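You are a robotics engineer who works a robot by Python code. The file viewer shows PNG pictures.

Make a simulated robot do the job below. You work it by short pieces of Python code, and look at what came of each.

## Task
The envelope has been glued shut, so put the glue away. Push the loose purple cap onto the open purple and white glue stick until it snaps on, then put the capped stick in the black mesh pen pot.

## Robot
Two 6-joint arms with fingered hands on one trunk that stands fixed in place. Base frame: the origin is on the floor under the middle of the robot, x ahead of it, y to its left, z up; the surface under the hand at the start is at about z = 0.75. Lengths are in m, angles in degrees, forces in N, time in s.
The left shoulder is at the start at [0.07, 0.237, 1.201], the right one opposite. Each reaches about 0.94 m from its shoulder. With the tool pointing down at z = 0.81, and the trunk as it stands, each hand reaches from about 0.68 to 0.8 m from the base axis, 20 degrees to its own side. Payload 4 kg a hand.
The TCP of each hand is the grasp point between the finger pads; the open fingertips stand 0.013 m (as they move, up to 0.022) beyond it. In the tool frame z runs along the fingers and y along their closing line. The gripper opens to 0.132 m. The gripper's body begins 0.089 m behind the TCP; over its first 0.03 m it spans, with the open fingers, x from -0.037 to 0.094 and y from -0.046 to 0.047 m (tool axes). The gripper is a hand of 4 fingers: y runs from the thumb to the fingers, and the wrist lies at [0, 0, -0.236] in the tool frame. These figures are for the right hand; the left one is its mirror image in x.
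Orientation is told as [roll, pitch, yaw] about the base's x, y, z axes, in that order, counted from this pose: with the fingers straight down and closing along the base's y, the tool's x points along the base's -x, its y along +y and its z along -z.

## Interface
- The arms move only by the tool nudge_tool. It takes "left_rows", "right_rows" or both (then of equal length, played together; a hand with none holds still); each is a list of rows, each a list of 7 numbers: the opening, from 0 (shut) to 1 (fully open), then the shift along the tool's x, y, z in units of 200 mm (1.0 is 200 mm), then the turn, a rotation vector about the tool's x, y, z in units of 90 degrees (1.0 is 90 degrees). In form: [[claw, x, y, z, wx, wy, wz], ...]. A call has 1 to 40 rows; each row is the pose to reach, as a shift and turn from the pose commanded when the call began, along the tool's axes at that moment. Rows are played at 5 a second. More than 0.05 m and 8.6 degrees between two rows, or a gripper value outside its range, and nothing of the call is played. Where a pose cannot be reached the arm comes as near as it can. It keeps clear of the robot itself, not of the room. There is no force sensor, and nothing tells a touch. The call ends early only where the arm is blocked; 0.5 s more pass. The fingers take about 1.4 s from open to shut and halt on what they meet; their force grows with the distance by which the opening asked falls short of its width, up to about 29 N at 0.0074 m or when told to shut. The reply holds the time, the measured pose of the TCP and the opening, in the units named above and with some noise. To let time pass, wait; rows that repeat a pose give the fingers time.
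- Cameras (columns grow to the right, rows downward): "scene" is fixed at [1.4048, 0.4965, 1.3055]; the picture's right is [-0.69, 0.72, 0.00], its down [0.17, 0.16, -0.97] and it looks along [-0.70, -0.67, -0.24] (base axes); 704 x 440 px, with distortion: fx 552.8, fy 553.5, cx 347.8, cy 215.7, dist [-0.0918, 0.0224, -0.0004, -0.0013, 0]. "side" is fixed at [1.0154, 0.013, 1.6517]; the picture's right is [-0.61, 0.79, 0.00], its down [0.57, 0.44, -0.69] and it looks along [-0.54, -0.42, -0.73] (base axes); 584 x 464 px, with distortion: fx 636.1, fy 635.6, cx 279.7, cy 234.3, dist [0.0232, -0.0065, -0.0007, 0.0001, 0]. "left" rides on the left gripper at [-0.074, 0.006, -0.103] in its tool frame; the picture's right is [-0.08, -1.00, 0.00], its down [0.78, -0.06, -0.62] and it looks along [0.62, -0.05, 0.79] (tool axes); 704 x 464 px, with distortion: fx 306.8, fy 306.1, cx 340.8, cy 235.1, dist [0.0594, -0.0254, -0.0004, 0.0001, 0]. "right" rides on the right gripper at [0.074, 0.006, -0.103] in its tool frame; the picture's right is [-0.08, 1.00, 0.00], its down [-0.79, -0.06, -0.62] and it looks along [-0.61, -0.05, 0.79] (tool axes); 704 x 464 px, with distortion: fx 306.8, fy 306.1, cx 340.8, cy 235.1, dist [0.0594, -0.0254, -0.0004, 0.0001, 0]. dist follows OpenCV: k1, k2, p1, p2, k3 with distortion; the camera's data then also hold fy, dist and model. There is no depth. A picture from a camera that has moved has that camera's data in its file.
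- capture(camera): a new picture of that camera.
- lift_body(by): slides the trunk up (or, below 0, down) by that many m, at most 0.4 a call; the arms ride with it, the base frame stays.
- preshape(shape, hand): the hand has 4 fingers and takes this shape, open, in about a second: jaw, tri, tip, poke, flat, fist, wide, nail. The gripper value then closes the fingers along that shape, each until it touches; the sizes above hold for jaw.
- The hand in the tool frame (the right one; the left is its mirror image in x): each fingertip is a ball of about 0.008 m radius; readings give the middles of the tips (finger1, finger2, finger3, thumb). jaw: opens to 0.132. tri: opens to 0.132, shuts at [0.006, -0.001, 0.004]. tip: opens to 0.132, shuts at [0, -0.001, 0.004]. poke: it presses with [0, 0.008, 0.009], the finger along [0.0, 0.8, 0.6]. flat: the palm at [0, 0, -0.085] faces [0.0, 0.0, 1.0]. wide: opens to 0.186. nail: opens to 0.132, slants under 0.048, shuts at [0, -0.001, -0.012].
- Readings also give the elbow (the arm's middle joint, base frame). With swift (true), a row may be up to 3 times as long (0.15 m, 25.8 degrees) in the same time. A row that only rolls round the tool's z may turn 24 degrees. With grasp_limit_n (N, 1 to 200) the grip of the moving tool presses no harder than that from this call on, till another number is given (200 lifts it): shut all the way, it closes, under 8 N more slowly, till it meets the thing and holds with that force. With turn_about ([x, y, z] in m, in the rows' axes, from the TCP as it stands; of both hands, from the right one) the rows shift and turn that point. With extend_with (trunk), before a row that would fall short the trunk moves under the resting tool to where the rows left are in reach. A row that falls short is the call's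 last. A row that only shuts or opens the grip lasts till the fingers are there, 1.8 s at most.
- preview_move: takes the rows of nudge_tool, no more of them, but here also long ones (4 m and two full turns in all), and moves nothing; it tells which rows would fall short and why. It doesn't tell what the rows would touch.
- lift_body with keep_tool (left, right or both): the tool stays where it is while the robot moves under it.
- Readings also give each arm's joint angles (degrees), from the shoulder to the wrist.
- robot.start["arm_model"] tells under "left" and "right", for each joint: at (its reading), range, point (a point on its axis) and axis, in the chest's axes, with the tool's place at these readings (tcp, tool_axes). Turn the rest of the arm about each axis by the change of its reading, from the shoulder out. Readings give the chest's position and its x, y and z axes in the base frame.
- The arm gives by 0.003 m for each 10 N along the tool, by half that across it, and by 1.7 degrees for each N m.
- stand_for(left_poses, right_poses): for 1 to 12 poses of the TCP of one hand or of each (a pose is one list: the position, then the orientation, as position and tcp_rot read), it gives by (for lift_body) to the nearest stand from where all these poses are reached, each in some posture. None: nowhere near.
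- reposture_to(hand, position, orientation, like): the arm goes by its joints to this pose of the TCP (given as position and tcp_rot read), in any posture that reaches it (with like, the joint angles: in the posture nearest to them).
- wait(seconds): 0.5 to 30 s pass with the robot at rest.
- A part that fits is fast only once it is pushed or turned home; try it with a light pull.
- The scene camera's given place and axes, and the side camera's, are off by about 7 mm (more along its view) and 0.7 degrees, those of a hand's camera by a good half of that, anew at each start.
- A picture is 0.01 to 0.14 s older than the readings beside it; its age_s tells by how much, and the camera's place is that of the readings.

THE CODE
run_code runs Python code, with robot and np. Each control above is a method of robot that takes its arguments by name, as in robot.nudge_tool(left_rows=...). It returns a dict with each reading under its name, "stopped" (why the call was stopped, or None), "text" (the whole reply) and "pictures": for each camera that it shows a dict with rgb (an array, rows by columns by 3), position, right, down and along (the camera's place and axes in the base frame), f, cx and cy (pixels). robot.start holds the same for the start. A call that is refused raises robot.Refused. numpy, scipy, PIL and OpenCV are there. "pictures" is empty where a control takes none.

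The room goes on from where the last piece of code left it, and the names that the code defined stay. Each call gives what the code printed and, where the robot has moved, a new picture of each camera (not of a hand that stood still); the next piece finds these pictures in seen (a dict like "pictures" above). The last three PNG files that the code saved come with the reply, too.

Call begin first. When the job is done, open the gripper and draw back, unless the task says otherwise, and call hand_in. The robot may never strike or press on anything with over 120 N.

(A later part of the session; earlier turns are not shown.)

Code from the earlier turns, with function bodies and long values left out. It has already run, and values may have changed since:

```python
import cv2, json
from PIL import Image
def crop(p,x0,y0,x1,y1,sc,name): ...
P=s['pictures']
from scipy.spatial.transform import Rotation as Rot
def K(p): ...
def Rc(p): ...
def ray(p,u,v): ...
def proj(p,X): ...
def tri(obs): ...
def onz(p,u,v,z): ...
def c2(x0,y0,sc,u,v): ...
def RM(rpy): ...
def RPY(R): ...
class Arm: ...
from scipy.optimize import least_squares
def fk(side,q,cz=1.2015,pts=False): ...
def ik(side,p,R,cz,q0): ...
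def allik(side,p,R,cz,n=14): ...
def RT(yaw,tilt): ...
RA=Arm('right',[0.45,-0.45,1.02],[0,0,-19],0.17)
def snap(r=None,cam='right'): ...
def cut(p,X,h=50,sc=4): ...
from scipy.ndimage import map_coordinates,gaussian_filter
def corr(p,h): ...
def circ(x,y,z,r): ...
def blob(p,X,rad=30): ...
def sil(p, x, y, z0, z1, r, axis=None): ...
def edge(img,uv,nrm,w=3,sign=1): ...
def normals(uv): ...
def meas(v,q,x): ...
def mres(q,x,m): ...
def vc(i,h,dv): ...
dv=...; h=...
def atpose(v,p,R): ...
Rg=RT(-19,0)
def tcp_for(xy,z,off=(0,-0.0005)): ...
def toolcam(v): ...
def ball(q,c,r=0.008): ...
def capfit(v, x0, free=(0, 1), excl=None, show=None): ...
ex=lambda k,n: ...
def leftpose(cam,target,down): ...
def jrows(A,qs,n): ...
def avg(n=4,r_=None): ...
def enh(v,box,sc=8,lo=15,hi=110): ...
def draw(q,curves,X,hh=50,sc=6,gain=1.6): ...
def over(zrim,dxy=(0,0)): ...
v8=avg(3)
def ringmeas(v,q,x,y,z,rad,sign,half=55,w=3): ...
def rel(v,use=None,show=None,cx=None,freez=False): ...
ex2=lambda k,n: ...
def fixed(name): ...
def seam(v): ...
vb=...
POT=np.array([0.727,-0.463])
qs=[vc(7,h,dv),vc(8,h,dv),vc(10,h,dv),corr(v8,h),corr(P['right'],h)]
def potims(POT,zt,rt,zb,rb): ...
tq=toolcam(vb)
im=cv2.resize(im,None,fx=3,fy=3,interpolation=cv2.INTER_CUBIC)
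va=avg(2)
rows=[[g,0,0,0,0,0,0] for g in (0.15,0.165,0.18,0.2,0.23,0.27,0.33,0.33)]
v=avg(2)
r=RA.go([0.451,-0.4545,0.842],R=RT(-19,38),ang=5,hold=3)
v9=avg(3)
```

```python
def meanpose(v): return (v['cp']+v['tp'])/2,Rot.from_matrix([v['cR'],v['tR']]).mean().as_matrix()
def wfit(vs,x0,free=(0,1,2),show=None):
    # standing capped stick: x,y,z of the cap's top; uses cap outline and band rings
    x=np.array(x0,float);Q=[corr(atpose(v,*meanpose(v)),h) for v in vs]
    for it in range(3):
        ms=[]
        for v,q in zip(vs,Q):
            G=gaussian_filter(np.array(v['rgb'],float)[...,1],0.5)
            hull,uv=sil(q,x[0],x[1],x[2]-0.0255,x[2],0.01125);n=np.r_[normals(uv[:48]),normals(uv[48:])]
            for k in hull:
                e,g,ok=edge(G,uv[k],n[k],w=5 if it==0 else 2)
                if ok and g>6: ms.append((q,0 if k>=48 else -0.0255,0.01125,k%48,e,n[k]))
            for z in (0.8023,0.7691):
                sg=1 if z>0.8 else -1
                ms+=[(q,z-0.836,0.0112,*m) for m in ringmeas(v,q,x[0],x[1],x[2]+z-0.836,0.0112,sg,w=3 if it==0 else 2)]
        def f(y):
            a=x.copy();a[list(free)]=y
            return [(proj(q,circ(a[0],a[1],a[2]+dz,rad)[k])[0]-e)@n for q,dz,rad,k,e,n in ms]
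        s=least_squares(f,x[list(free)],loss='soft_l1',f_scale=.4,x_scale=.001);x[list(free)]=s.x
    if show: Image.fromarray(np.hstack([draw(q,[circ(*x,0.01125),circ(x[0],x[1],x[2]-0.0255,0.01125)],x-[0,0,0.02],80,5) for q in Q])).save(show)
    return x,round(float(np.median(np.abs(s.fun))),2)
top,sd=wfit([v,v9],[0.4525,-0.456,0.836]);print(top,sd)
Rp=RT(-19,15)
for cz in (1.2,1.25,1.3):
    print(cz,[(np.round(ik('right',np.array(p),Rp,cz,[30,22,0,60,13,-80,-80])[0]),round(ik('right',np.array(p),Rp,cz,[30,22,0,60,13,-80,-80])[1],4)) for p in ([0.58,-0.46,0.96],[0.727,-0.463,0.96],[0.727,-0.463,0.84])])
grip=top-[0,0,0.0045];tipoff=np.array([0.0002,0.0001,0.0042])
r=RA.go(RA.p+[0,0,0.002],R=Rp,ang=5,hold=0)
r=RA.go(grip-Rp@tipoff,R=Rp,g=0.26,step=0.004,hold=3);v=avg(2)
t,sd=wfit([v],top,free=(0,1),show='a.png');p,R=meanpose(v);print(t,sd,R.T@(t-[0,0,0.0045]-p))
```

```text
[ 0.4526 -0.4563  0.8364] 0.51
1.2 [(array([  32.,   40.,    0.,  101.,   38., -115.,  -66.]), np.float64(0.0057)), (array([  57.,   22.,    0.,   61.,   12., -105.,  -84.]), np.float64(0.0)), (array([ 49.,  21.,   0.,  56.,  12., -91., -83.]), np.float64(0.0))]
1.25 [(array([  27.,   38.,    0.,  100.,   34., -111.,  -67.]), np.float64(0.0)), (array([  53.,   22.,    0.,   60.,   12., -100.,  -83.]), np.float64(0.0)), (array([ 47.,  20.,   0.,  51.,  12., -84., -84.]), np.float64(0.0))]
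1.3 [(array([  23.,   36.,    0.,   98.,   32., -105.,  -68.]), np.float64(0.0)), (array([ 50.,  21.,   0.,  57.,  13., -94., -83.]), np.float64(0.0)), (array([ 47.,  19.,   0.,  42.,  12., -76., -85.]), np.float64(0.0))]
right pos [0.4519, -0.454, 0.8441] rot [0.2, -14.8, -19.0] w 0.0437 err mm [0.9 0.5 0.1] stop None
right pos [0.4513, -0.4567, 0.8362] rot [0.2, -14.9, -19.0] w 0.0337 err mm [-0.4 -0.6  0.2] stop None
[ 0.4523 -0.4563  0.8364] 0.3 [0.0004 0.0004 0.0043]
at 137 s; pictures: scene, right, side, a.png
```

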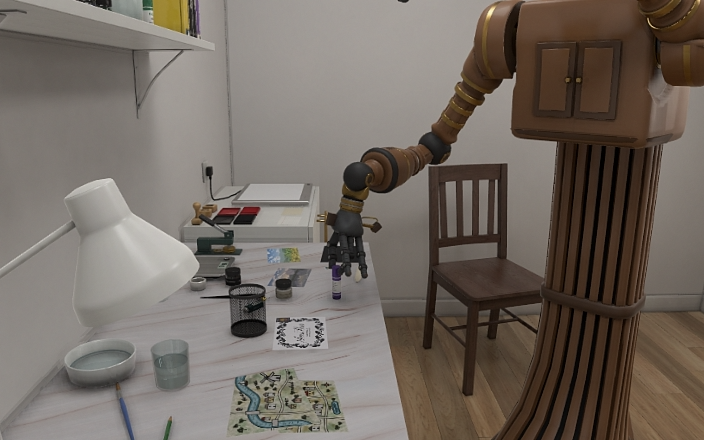

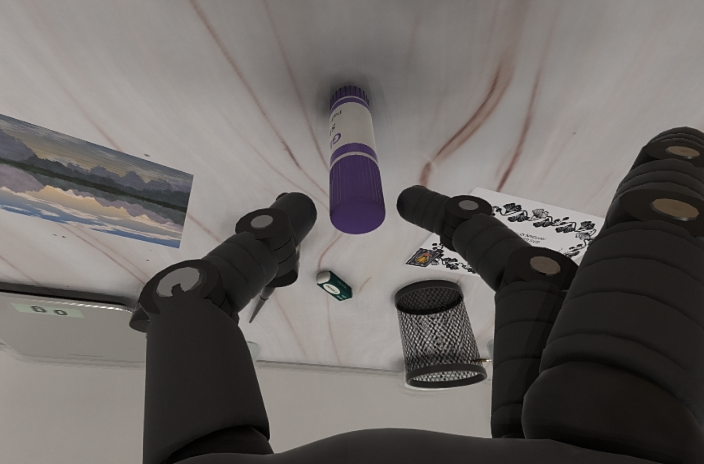

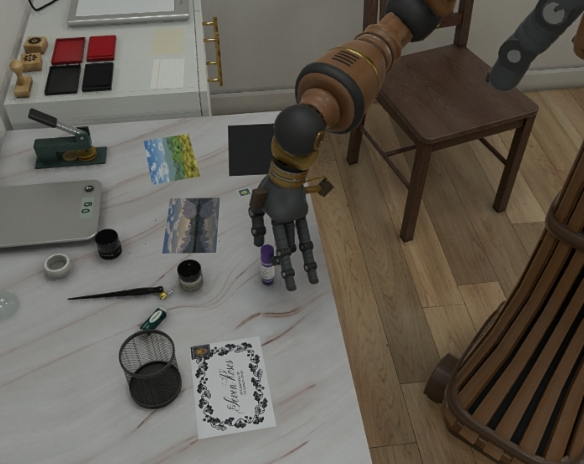

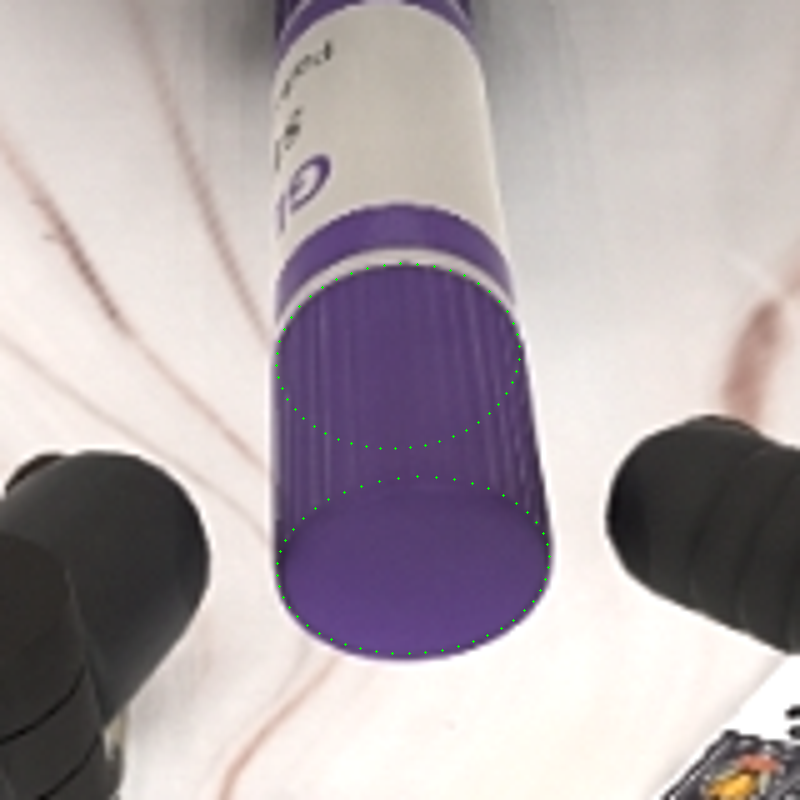

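```python
r=RA.go(g=0.2,hold=2)
r=RA.go(g=0.0,hold=3,grasp_limit_n=7);va=avg(2);print(va['tips'])
r=RA.go(g=0.0,hold=1,grasp_limit_n=10)
zg=RA.p[2];pg=RA.p.copy()
r=RA.go(RA.p+[0,0,0.015],step=0.004,hold=2);vb=avg(3)
Image.fromarray(np.hstack([enh(x,(300,70,410,250),5,10,170) for x in (v,va,vb)])).save('a.png')
```

```text
right pos [0.4513, -0.4567, 0.8363] rot [0.2, -14.9, -19.0] w 0.0249 err mm [-0.4 -0.6  0.3] stop None
right pos [0.4514, -0.4566, 0.8362] rot [0.2, -14.9, -19.0] w 0.0191 err mm [-0.3 -0.5  0.2] stop None
[[0.0231, 0.0855, 0.0009], [0.0, 0.0169, 0.0054], [-0.0228, 0.087, -0.0003], [0.0001, -0.0177, 0.0039]]
right pos [0.4513, -0.4567, 0.8362] rot [0.2, -14.9, -19.0] w 0.0193 err mm [-0.4 -0.6  0.2] stop None
right pos [0.4526, -0.4553, 0.8513] rot [0.2, -14.9, -19.0] w 0.0193 err mm [0.9 0.8 0.3] stop None
at 144 s; pictures: scene, right, side, a.png
```

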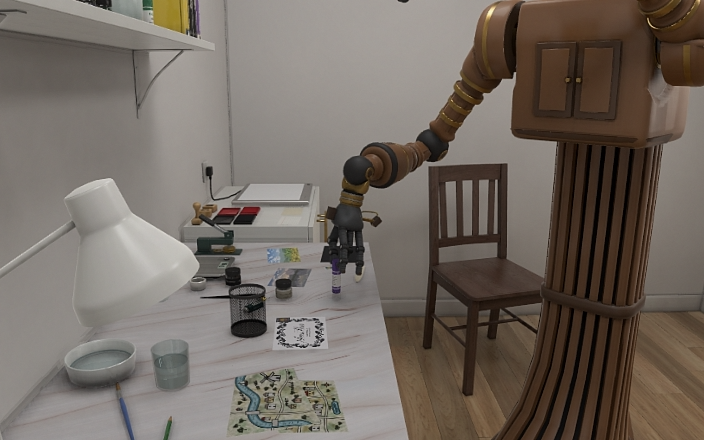

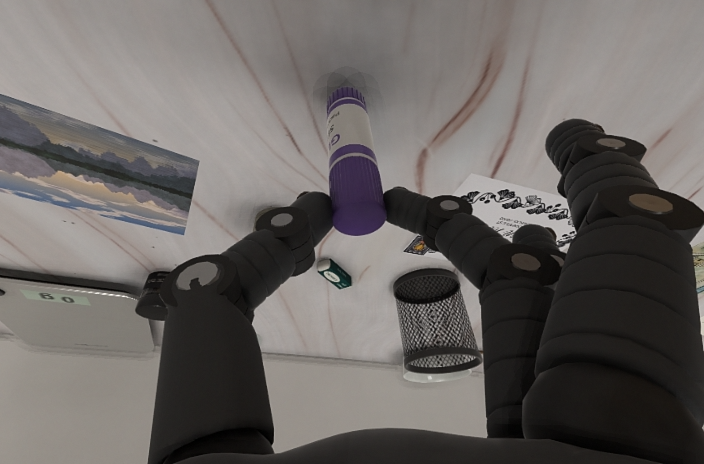

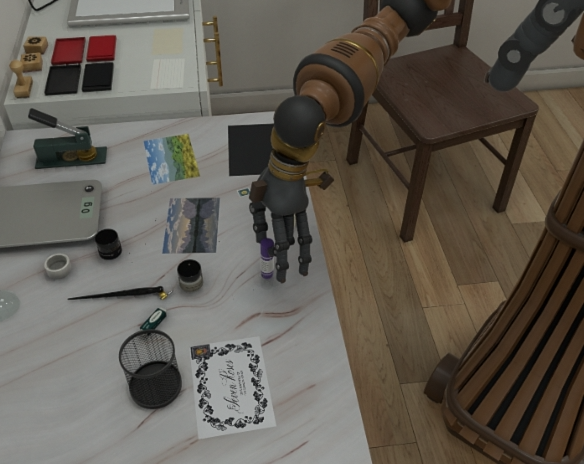

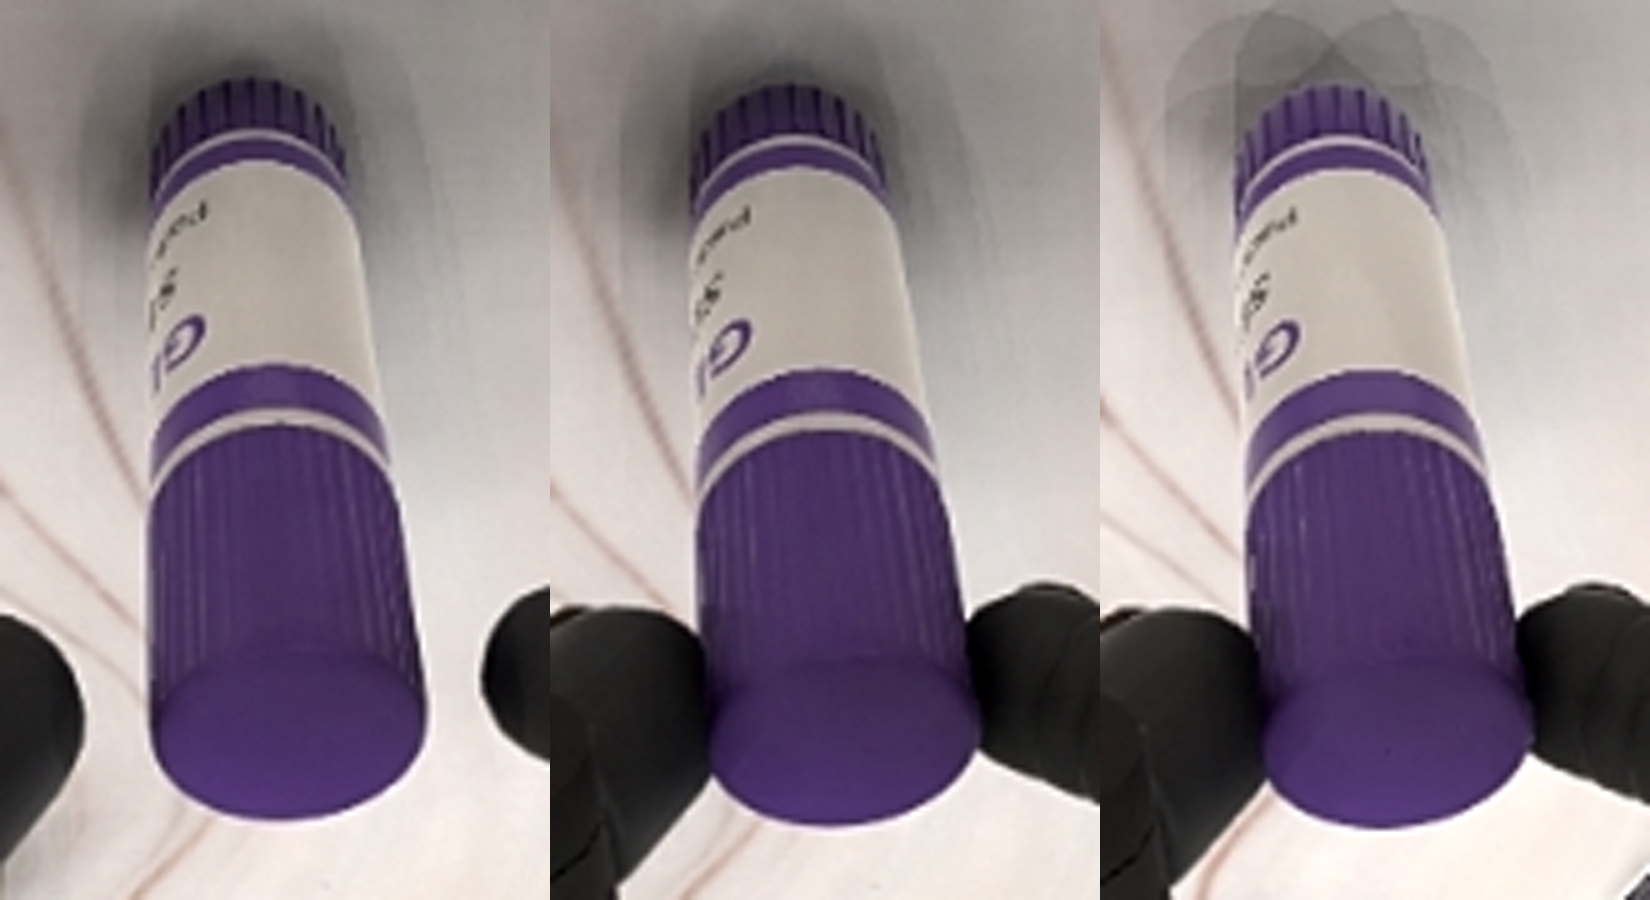

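```python
r=RA.go([0.47,-0.455,0.91],step=0.012,hold=0)
r=RA.go([0.57,-0.455,0.965],step=0.015,hold=1)
r=robot.lift_body(by=-0.1,keep_tool='right');print(r['text'])
print(RA.prev([0.727,-0.463,0.965]));print(RA.prev([0.727,-0.463,0.84]))
```

```text
right pos [0.4703, -0.4547, 0.9109] rot [0.2, -14.9, -19.0] w 0.0193 err mm [0.3 0.3 0.9] stop None
right pos [0.5719, -0.4553, 0.9643] rot [0.2, -14.9, -19.0] w 0.0193 err mm [ 1.9 -0.3 -0.7] stop None
time: 150.1
left_position: [0.6662, -0.011, 1.3371]
left_tcp_rot: [0.2, 0.1, 0.0]
left_grip_width: 0.132
left_shape: jaw
left_fingertips: [[-0.023, 0.0747, 0.0049], [0.0001, 0.0747, 0.0052], [0.0233, 0.0732, 0.0048], [-0.0007, -0.0758, 0.0042]]
left_joint angles: [113.8, -20.7, 0.0, 1.2, 8.9, -113.5, 112.7]
left_elbow: [0.366, 0.11, 1.4671]
right_position: [0.5701, -0.4555, 0.9655]
right_tcp_rot: [0.2, -15.1, -19.0]
right_grip_width: 0.0193
right_shape: tip
right_fingertips: [[0.0231, 0.0779, 0.0041], [0.0, 0.0169, 0.0054], [-0.0235, 0.0777, 0.0026], [-0.0003, -0.0183, 0.0033]]
right_joint angles: [21.2, 37.5, 0.0, 100.2, 34.0, -105.4, -66.4]
right_elbow: [0.2029, -0.4541, 1.0484]
trunk travel left (down, up): [-0.784, 0.156]
chest position: [-0.0001, 0.0004, 1.3019]
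chest axes: [[1.0, -0.0001, -0.0001], [0.0001, 1.0, 0.0], [0.0001, 0.0, 1.0]]
every row is in reach
right fingertips at the last pose, as now bent (base frame): [[0.733, -0.383, 0.955], [0.734, -0.448, 0.96], [0.775, -0.397, 0.968], [0.723, -0.48, 0.962]]
every row is in reach
right fingertips at the last pose, as now bent (base frame): [[0.733, -0.383, 0.83], [0.734, -0.448, 0.835], [0.775, -0.397, 0.843], [0.723, -0.48, 0.837]]
at 150 s; pictures: scene, right, left, side
```

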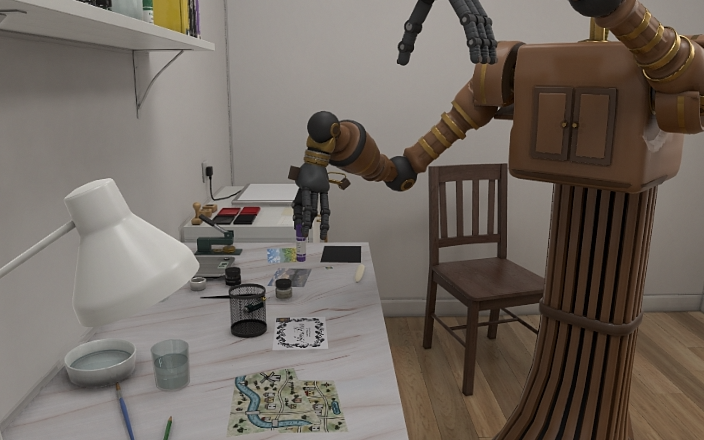

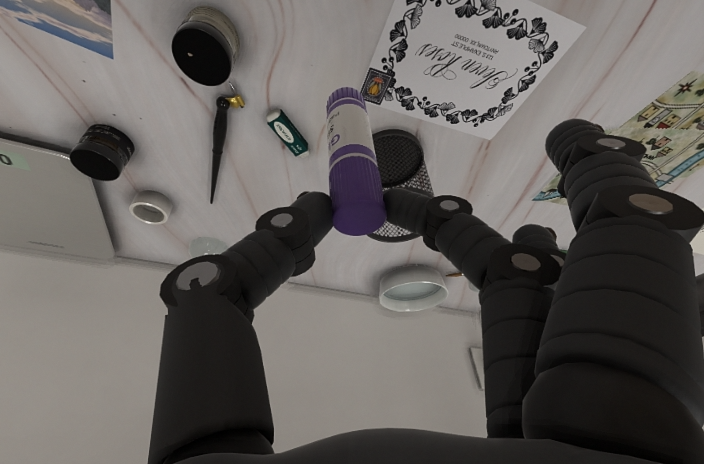

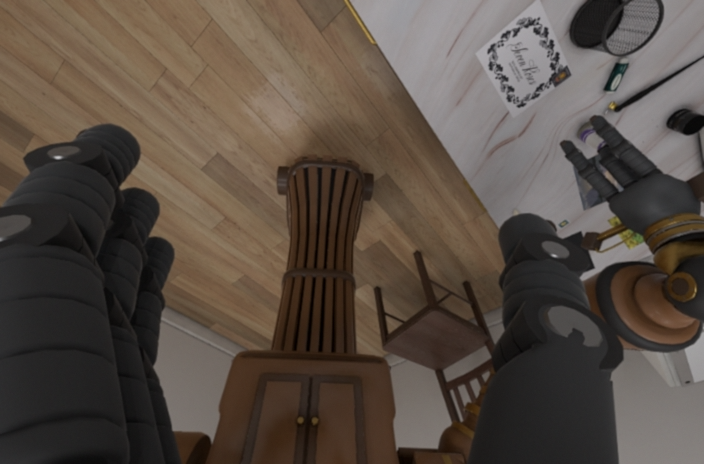

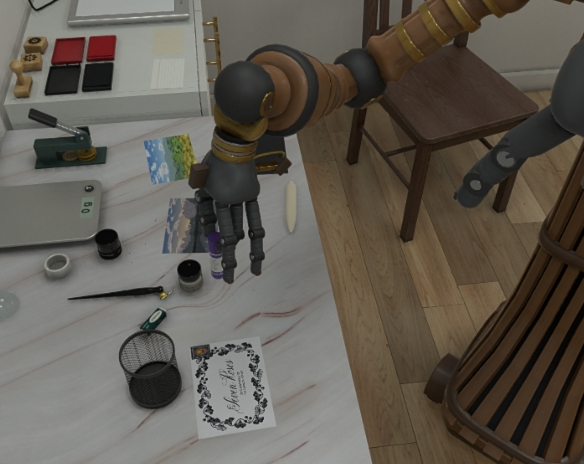

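```python
def potp(z): 
    o=Rp@np.array([0,0.003,0]);return np.r_[POT-o[:2],z]
r=RA.go(potp(0.962),step=0.015,hold=3);v=avg(2)
q=corr(atpose(v,*meanpose(v)),h)
Image.fromarray(draw(q,[circ(*POT,0.845,0.0415),circ(*POT,0.845,0.037),circ(*POT,0.7515,0.041)],[*POT,0.85],110,4)).save('a.png')
```

```text
right pos [0.7275, -0.4658, 0.9612] rot [0.2, -15.0, -19.0] w 0.0194 err mm [ 1.5  0.  -0.8] stop None
at 154 s; pictures: scene, right, side, a.png
```

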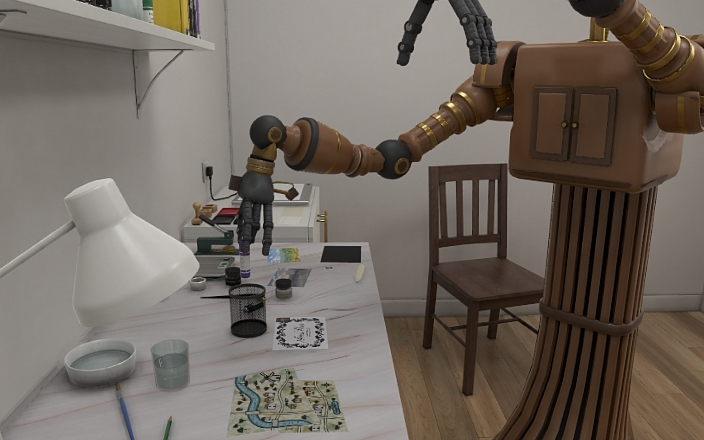

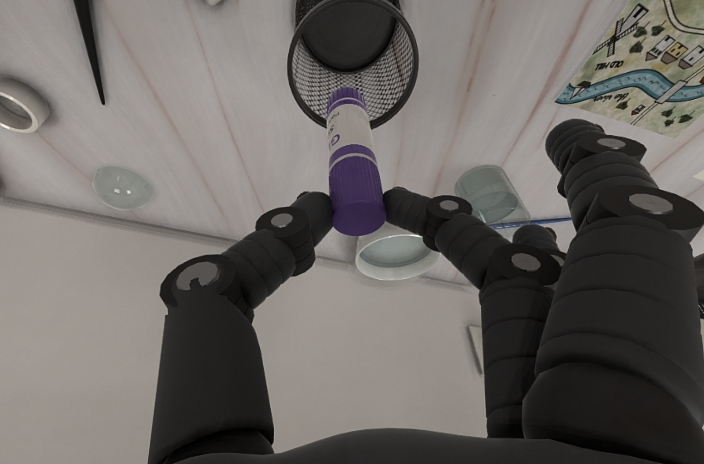

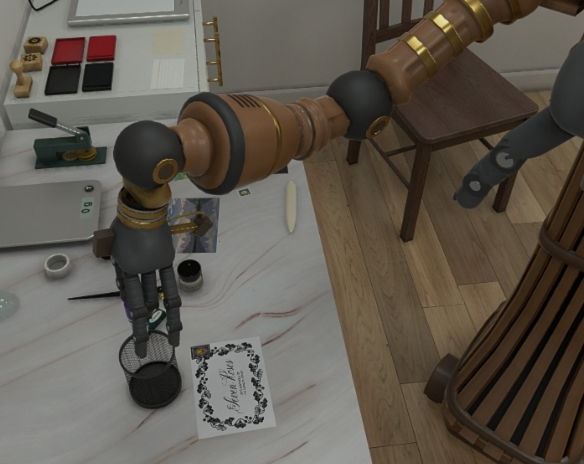

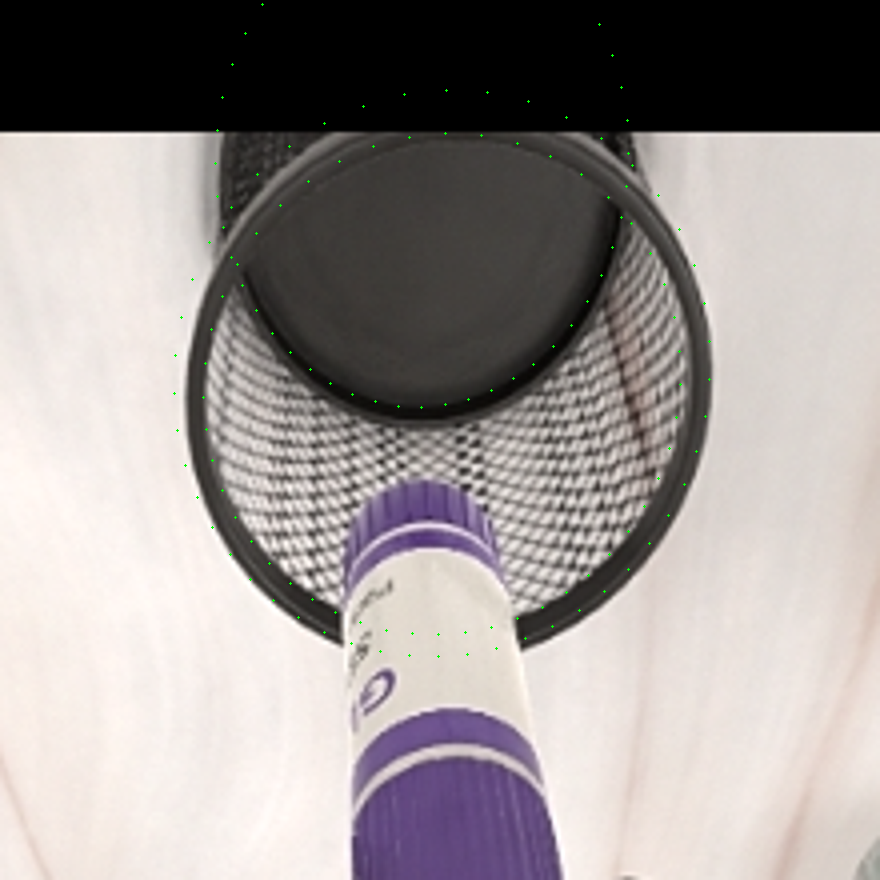

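```python
POT=POT+(Rg@[-0.0008,0.0008,0])[:2]
r=RA.go(potp(0.90),step=0.01,hold=3);va=avg(2)
r=RA.go(potp(0.858),step=0.007,hold=3);v=avg(2)
cur=[circ(*POT,0.845,0.0405),circ(*POT,0.845,0.0368),circ(*POT,0.7515,0.0405)]
Image.fromarray(np.hstack([draw(corr(atpose(x,*meanpose(x)),h),cur,[*POT,0.84],135,3) for x in (va,v)])).save('a.png')
def fixed2(name):
    a=robot.capture(camera='side')['pictures']['side'];b=robot.capture(camera='scene')['pictures']['scene']
    A=Image.fromarray(a['rgb']).crop((105,305,205,420)).resize((700,805),Image.BICUBIC);B=Image.fromarray(b['rgb']).crop((214,262,284,342)).resize((700,805),Image.BICUBIC)
    Image.fromarray(np.clip(np.hstack([A,B])*1.5,0,255).astype(np.uint8)).save(name)
fixed2('b.png')
```

```text
right pos [0.728, -0.4655, 0.8996] rot [0.2, -15.0, -19.0] w 0.0194 err mm [ 1.  -0.2 -0.4] stop None
right pos [0.7283, -0.4662, 0.8571] rot [0.2, -15.0, -19.0] w 0.0194 err mm [ 1.3 -0.9 -0.9] stop None
at 159 s; pictures: scene, right, side, a.png, b.png
```

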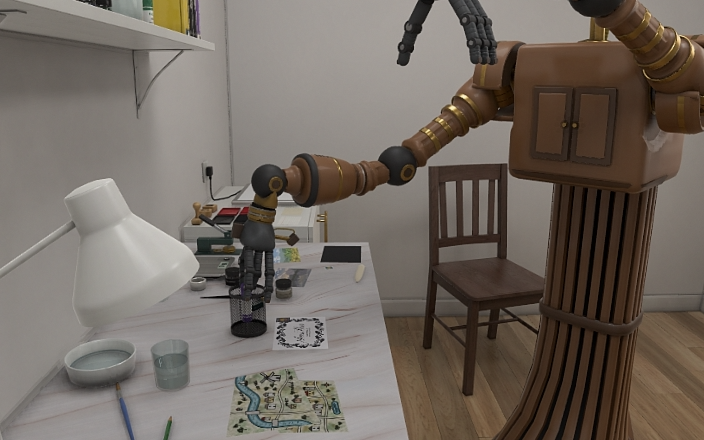

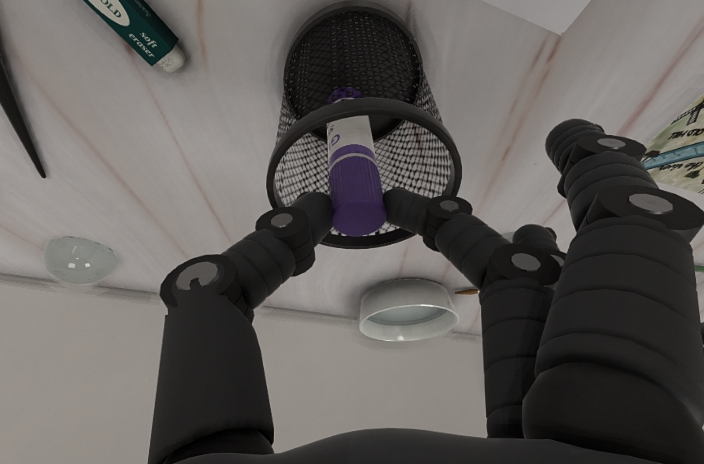

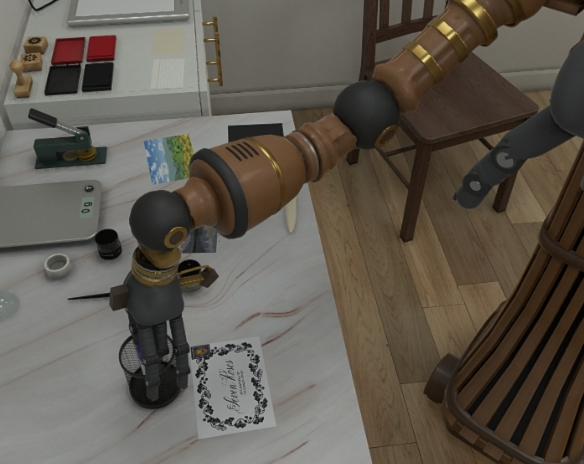

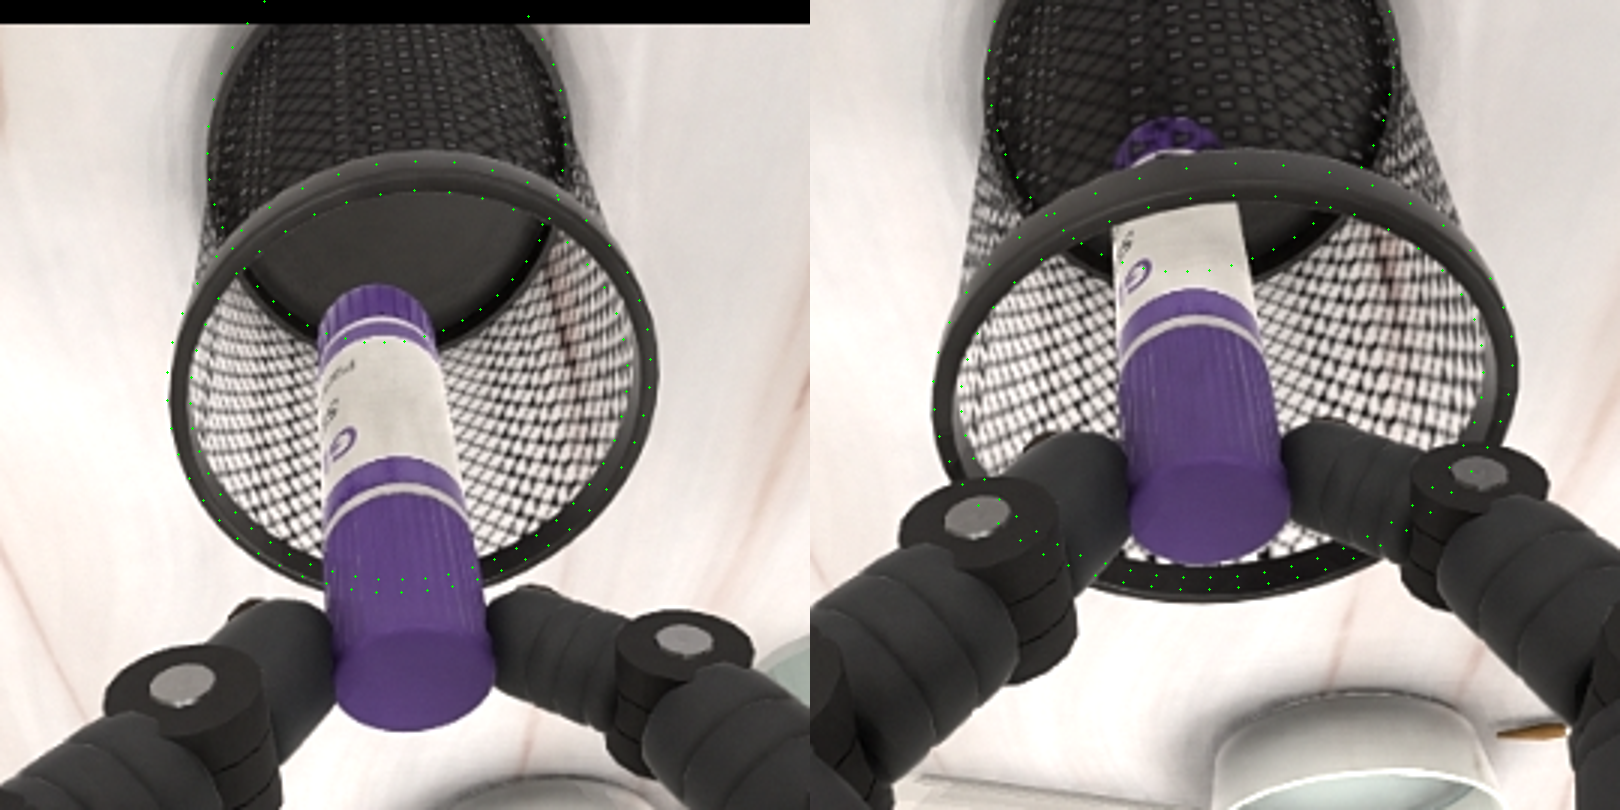

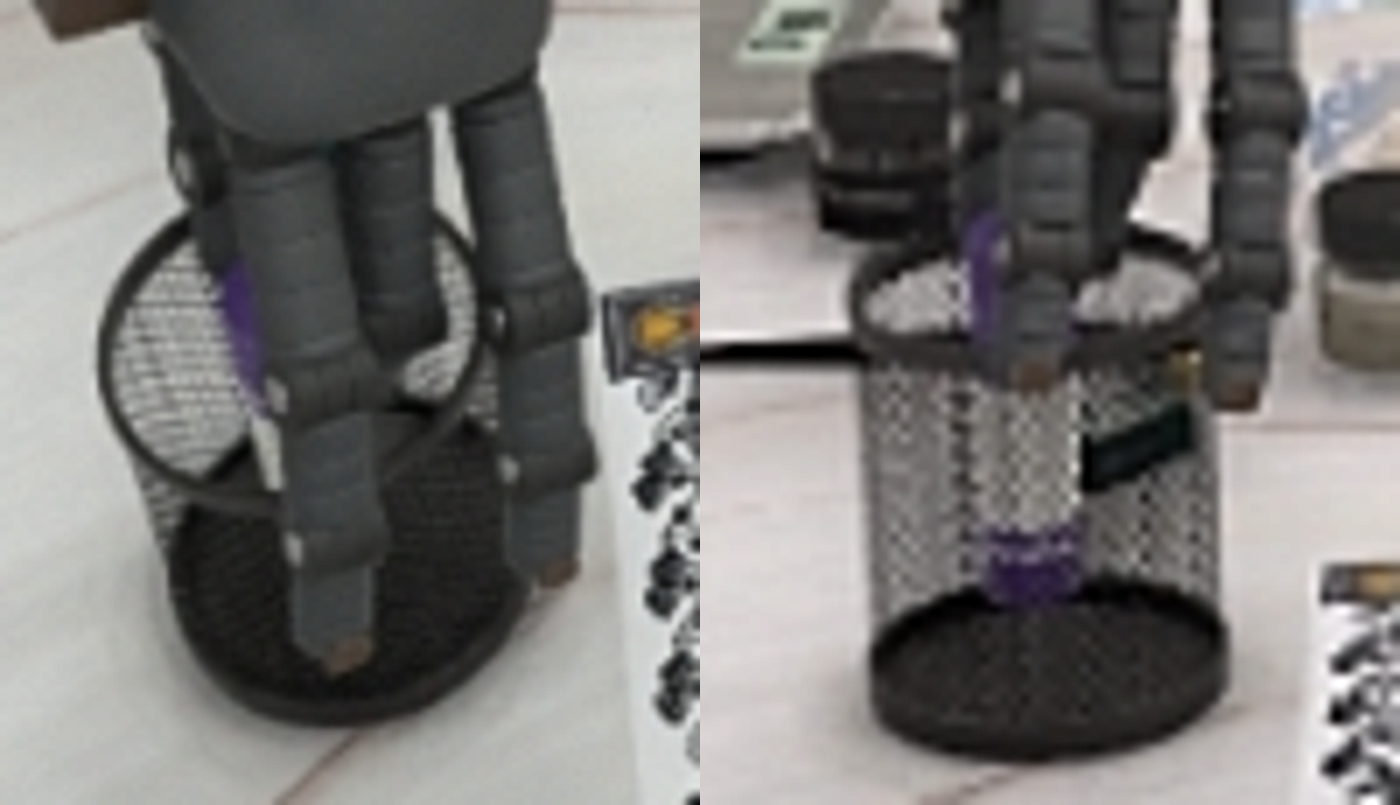

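```python
base=RA.p+Rg@[-0.0015,0.0005,0]
r=RA.go([base[0],base[1],0.849],step=0.003,hold=2);va=avg(2)
r=RA.go([base[0],base[1],0.8445],step=0.0015,hold=2);v=avg(2)
Image.fromarray(np.hstack([enh(x,(240,20,490,290),3,5,120) for x in (va,v)])).save('a.png');fixed2('b.png')
```

```text
right pos [0.7296, -0.4662, 0.8492] rot [0.2, -15.0, -19.0] w 0.0194 err mm [ 1.  -0.8  0.2] stop None
right pos [0.729, -0.4661, 0.8436] rot [0.2, -15.0, -19.0] w 0.0194 err mm [ 0.4 -0.7 -0.9] stop None
at 162 s; pictures: scene, right, side, a.png, b.png
```

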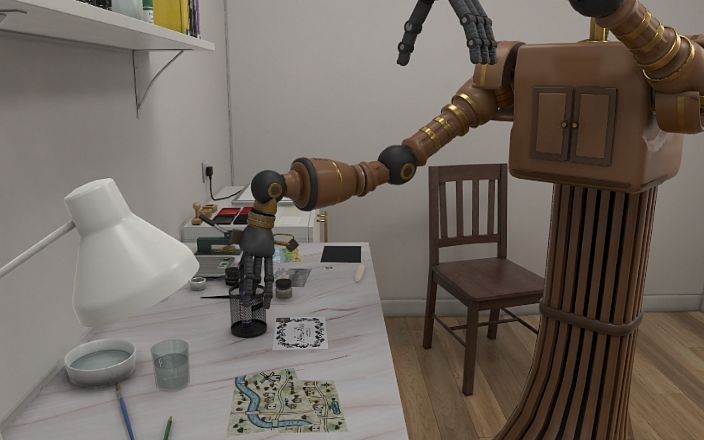

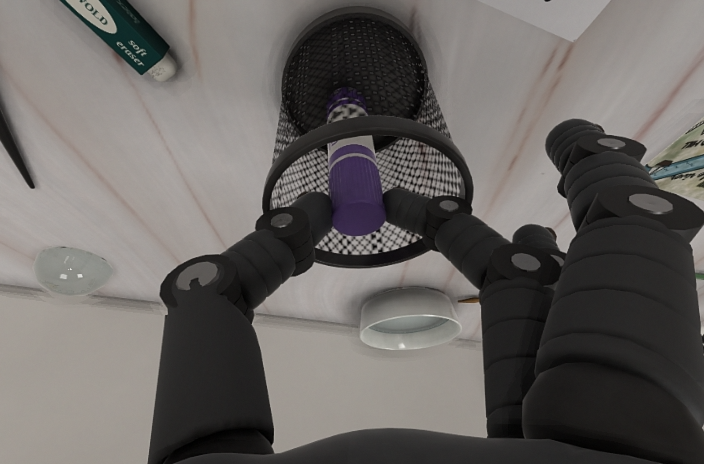

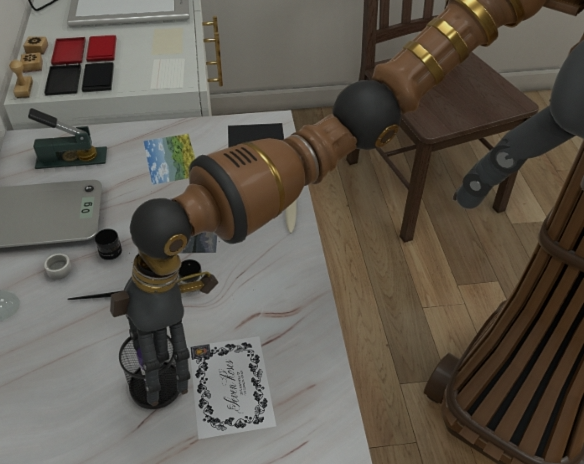

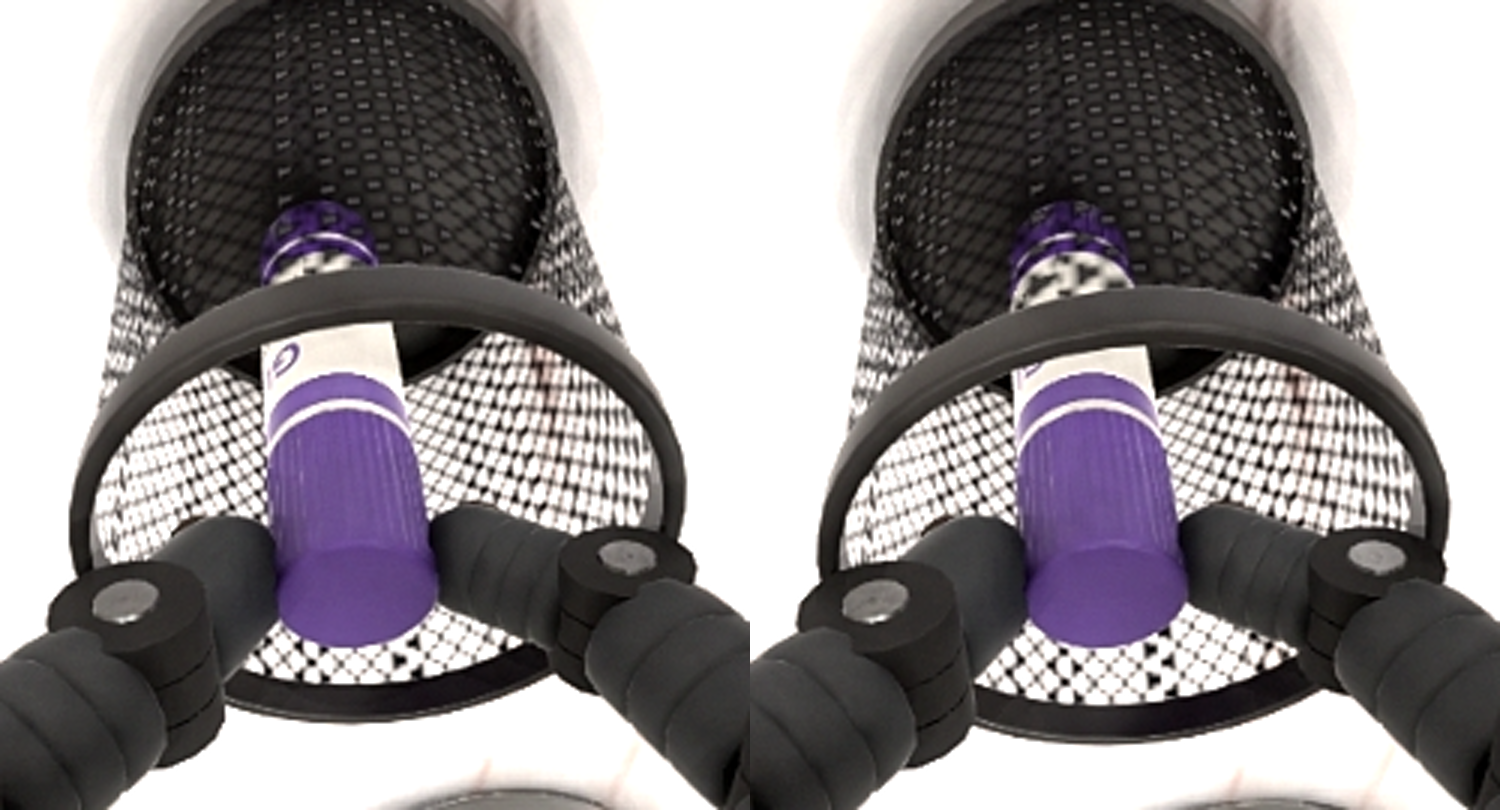

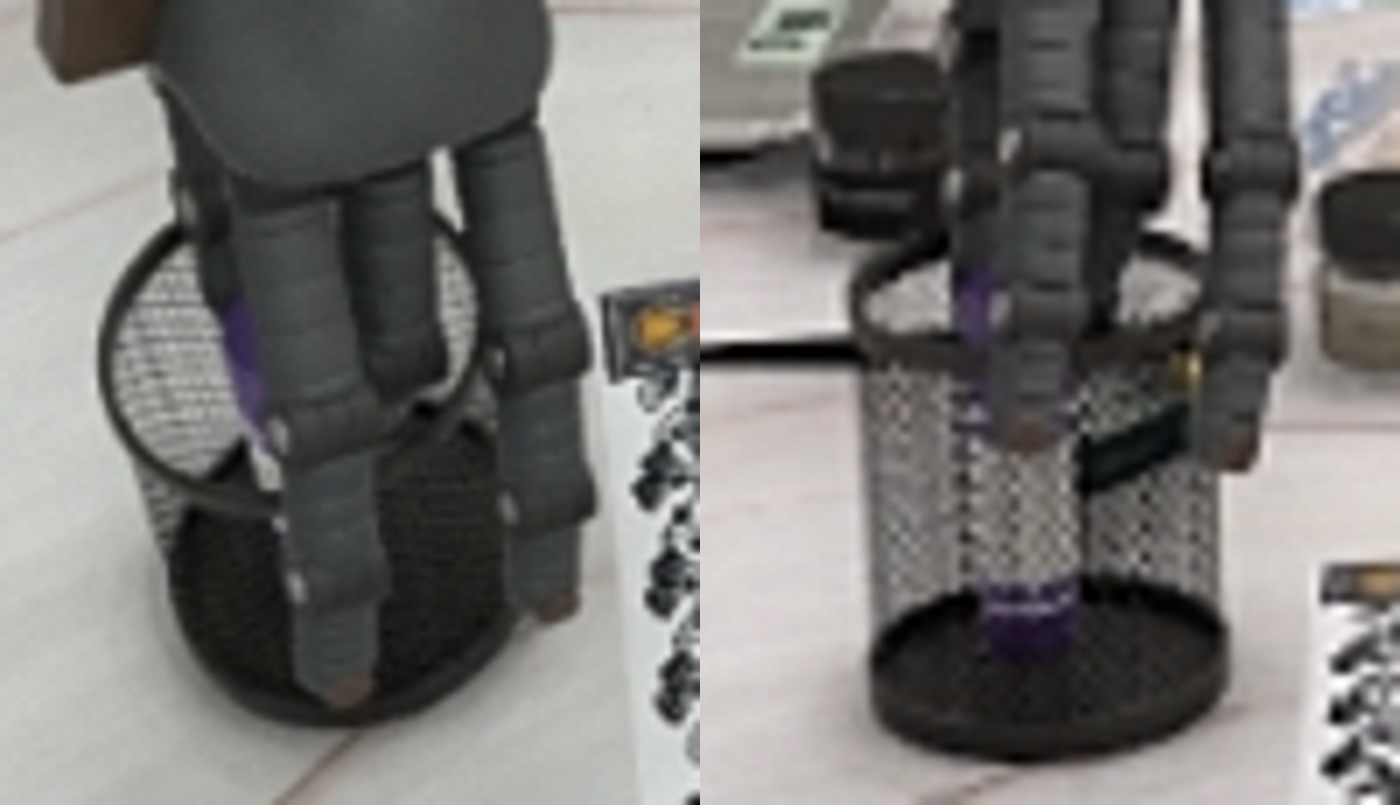

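```python
rows=[[g,0,0,0,0,0,0] for g in (0.14,0.15,0.16,0.17,0.18,0.19,0.19,0.19)]
r=robot.nudge_tool(right_rows=rows,grasp_limit_n=5);RA.g=0.19;print(r['right_grip_width'],r['right_position'],r['right_fingertips'])
va=avg(2)
Image.fromarray(np.hstack([enh(x,(240,20,490,290),3,5,120) for x in (v,va)])).save('a.png');fixed2('b.png')
```

```text
0.0236 [0.7297, -0.4653, 0.8454] [[0.0231, 0.0779, 0.0041], [0.0002, 0.0188, 0.0046], [-0.0235, 0.0777, 0.0026], [-0.0003, -0.0195, 0.003]]
at 165 s; pictures: scene, right, side, a.png, b.png
```

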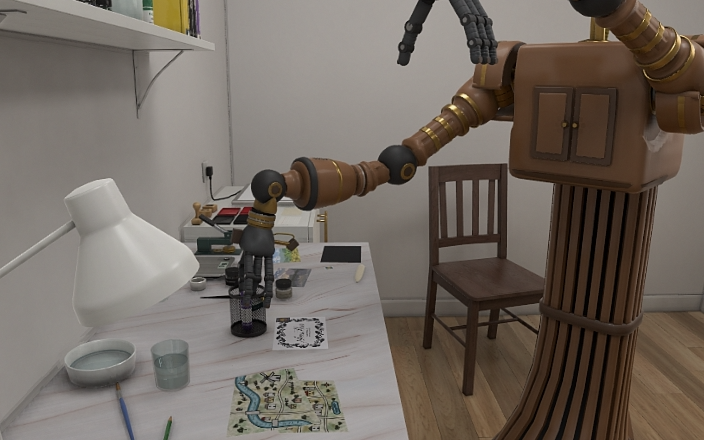

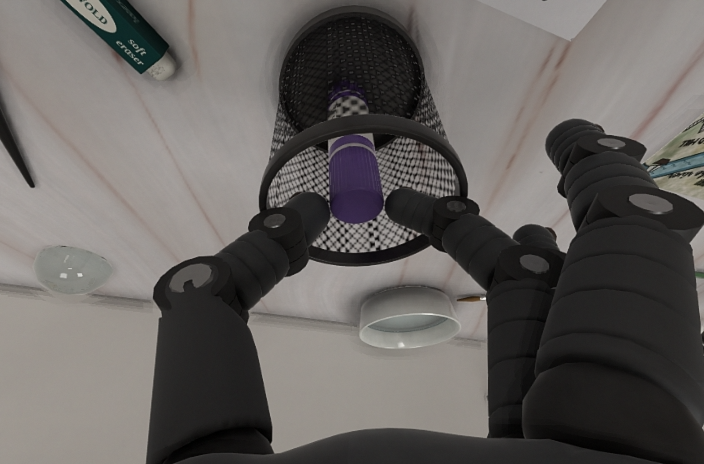

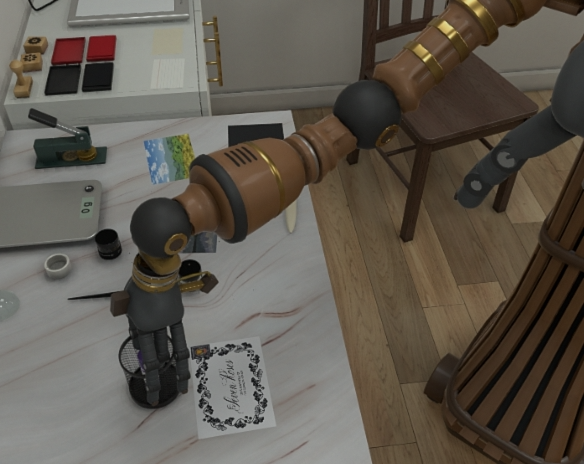

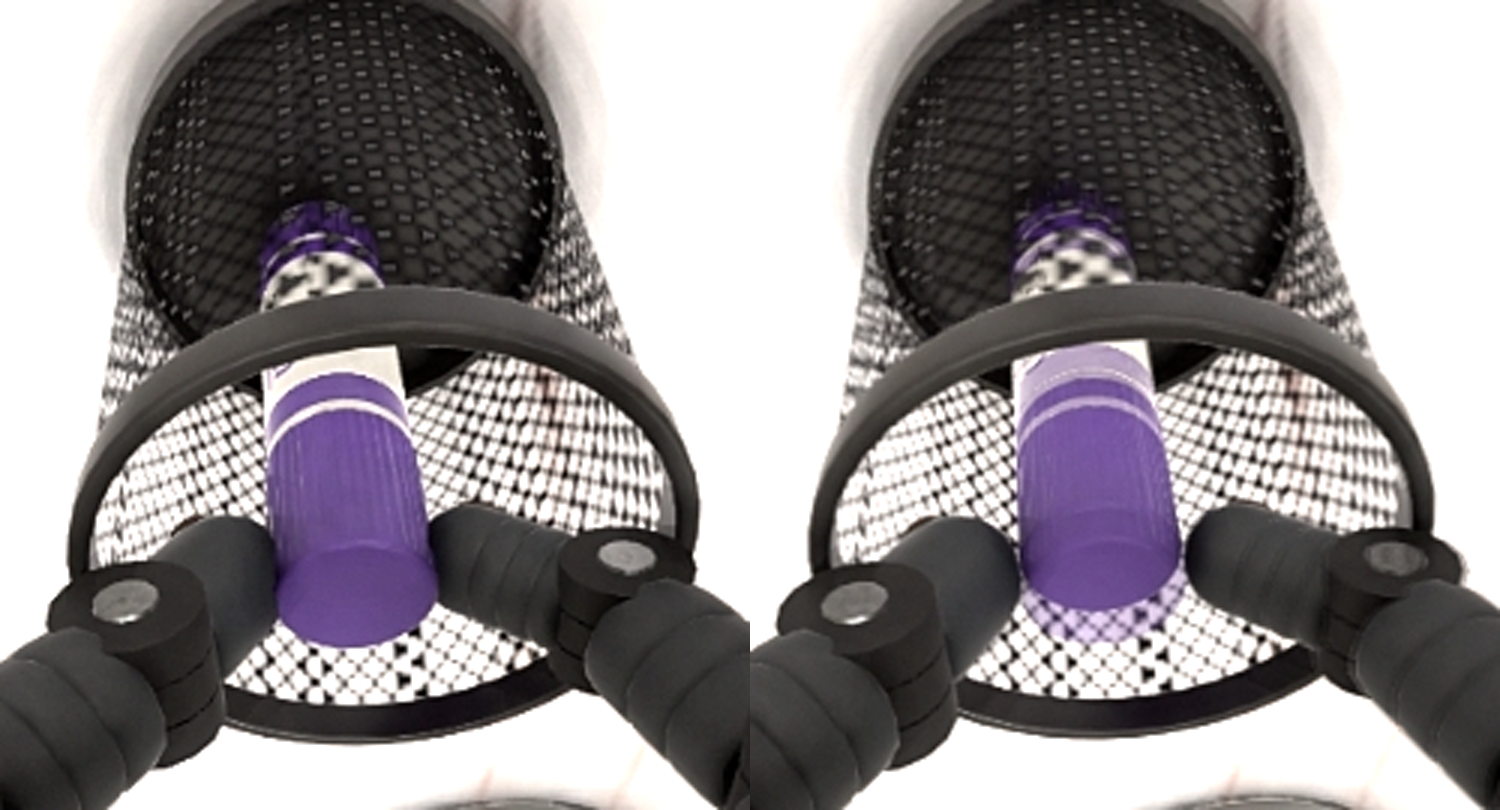

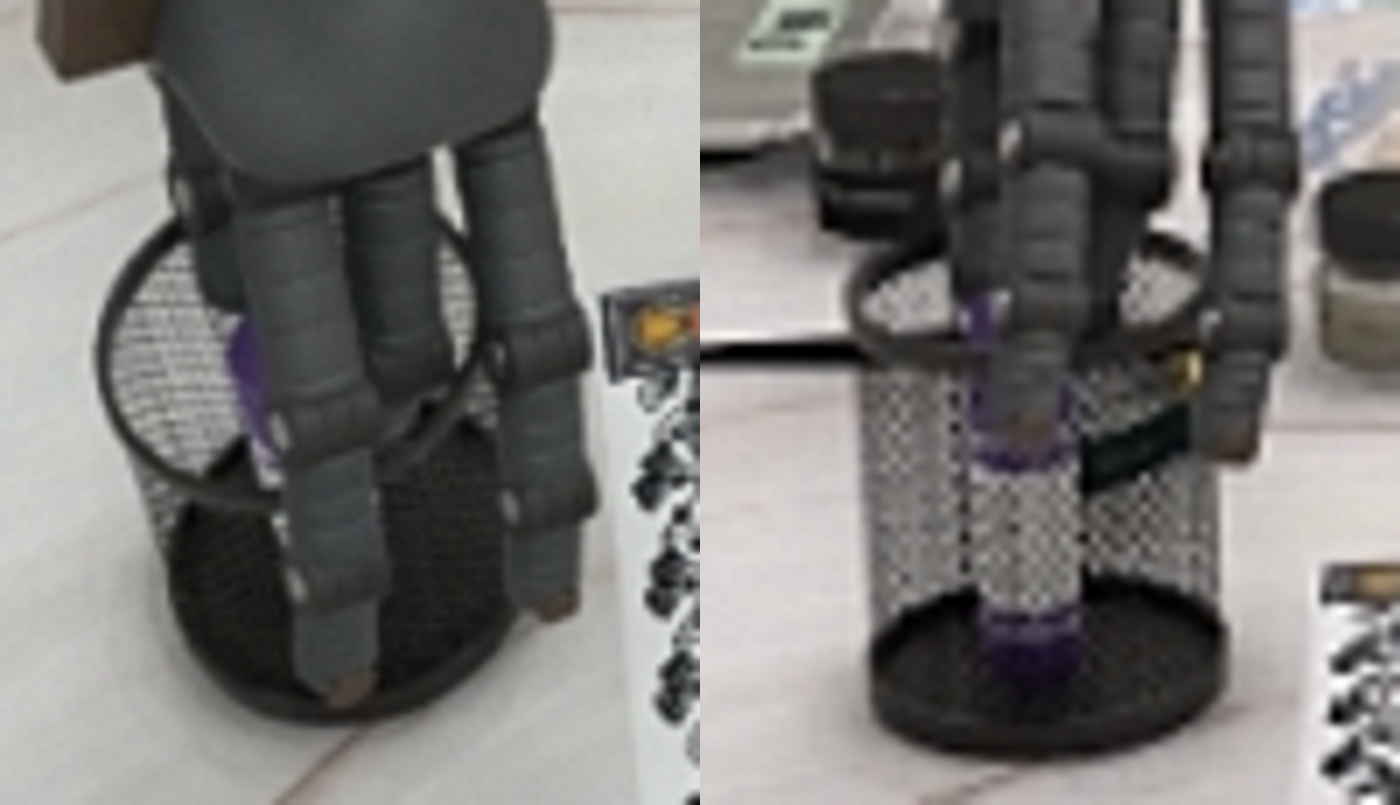

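```python
r=RA.go(RA.p+[0,0,0.012],step=0.003,hold=0)
r=RA.go(RA.p+[0,0,0.045],step=0.009,hold=1)
r=RA.go(RA.p+[-0.015,0.003,0.02],g=1.0,step=0.01,hold=5,grasp_limit_n=200);v=avg(3)
Image.fromarray(enh(v,(240,0,470,230),4,5,150)).save('a.png');fixed2('b.png')
```

```text
right pos [0.7294, -0.4651, 0.8551] rot [0.3, -15.0, -19.0] w 0.0246 err mm [ 0.8  0.3 -1.4] stop None
right pos [0.73, -0.4659, 0.9023] rot [0.3, -15.0, -19.0] w 0.0251 err mm [ 1.4 -0.5  0.8] stop None
right pos [0.7139, -0.4642, 0.922] rot [-0.2, -14.9, -19.0] w 0.1318 err mm [ 0.3 -1.8  0.5] stop None
at 171 s; pictures: scene, right, side, a.png, b.png
```

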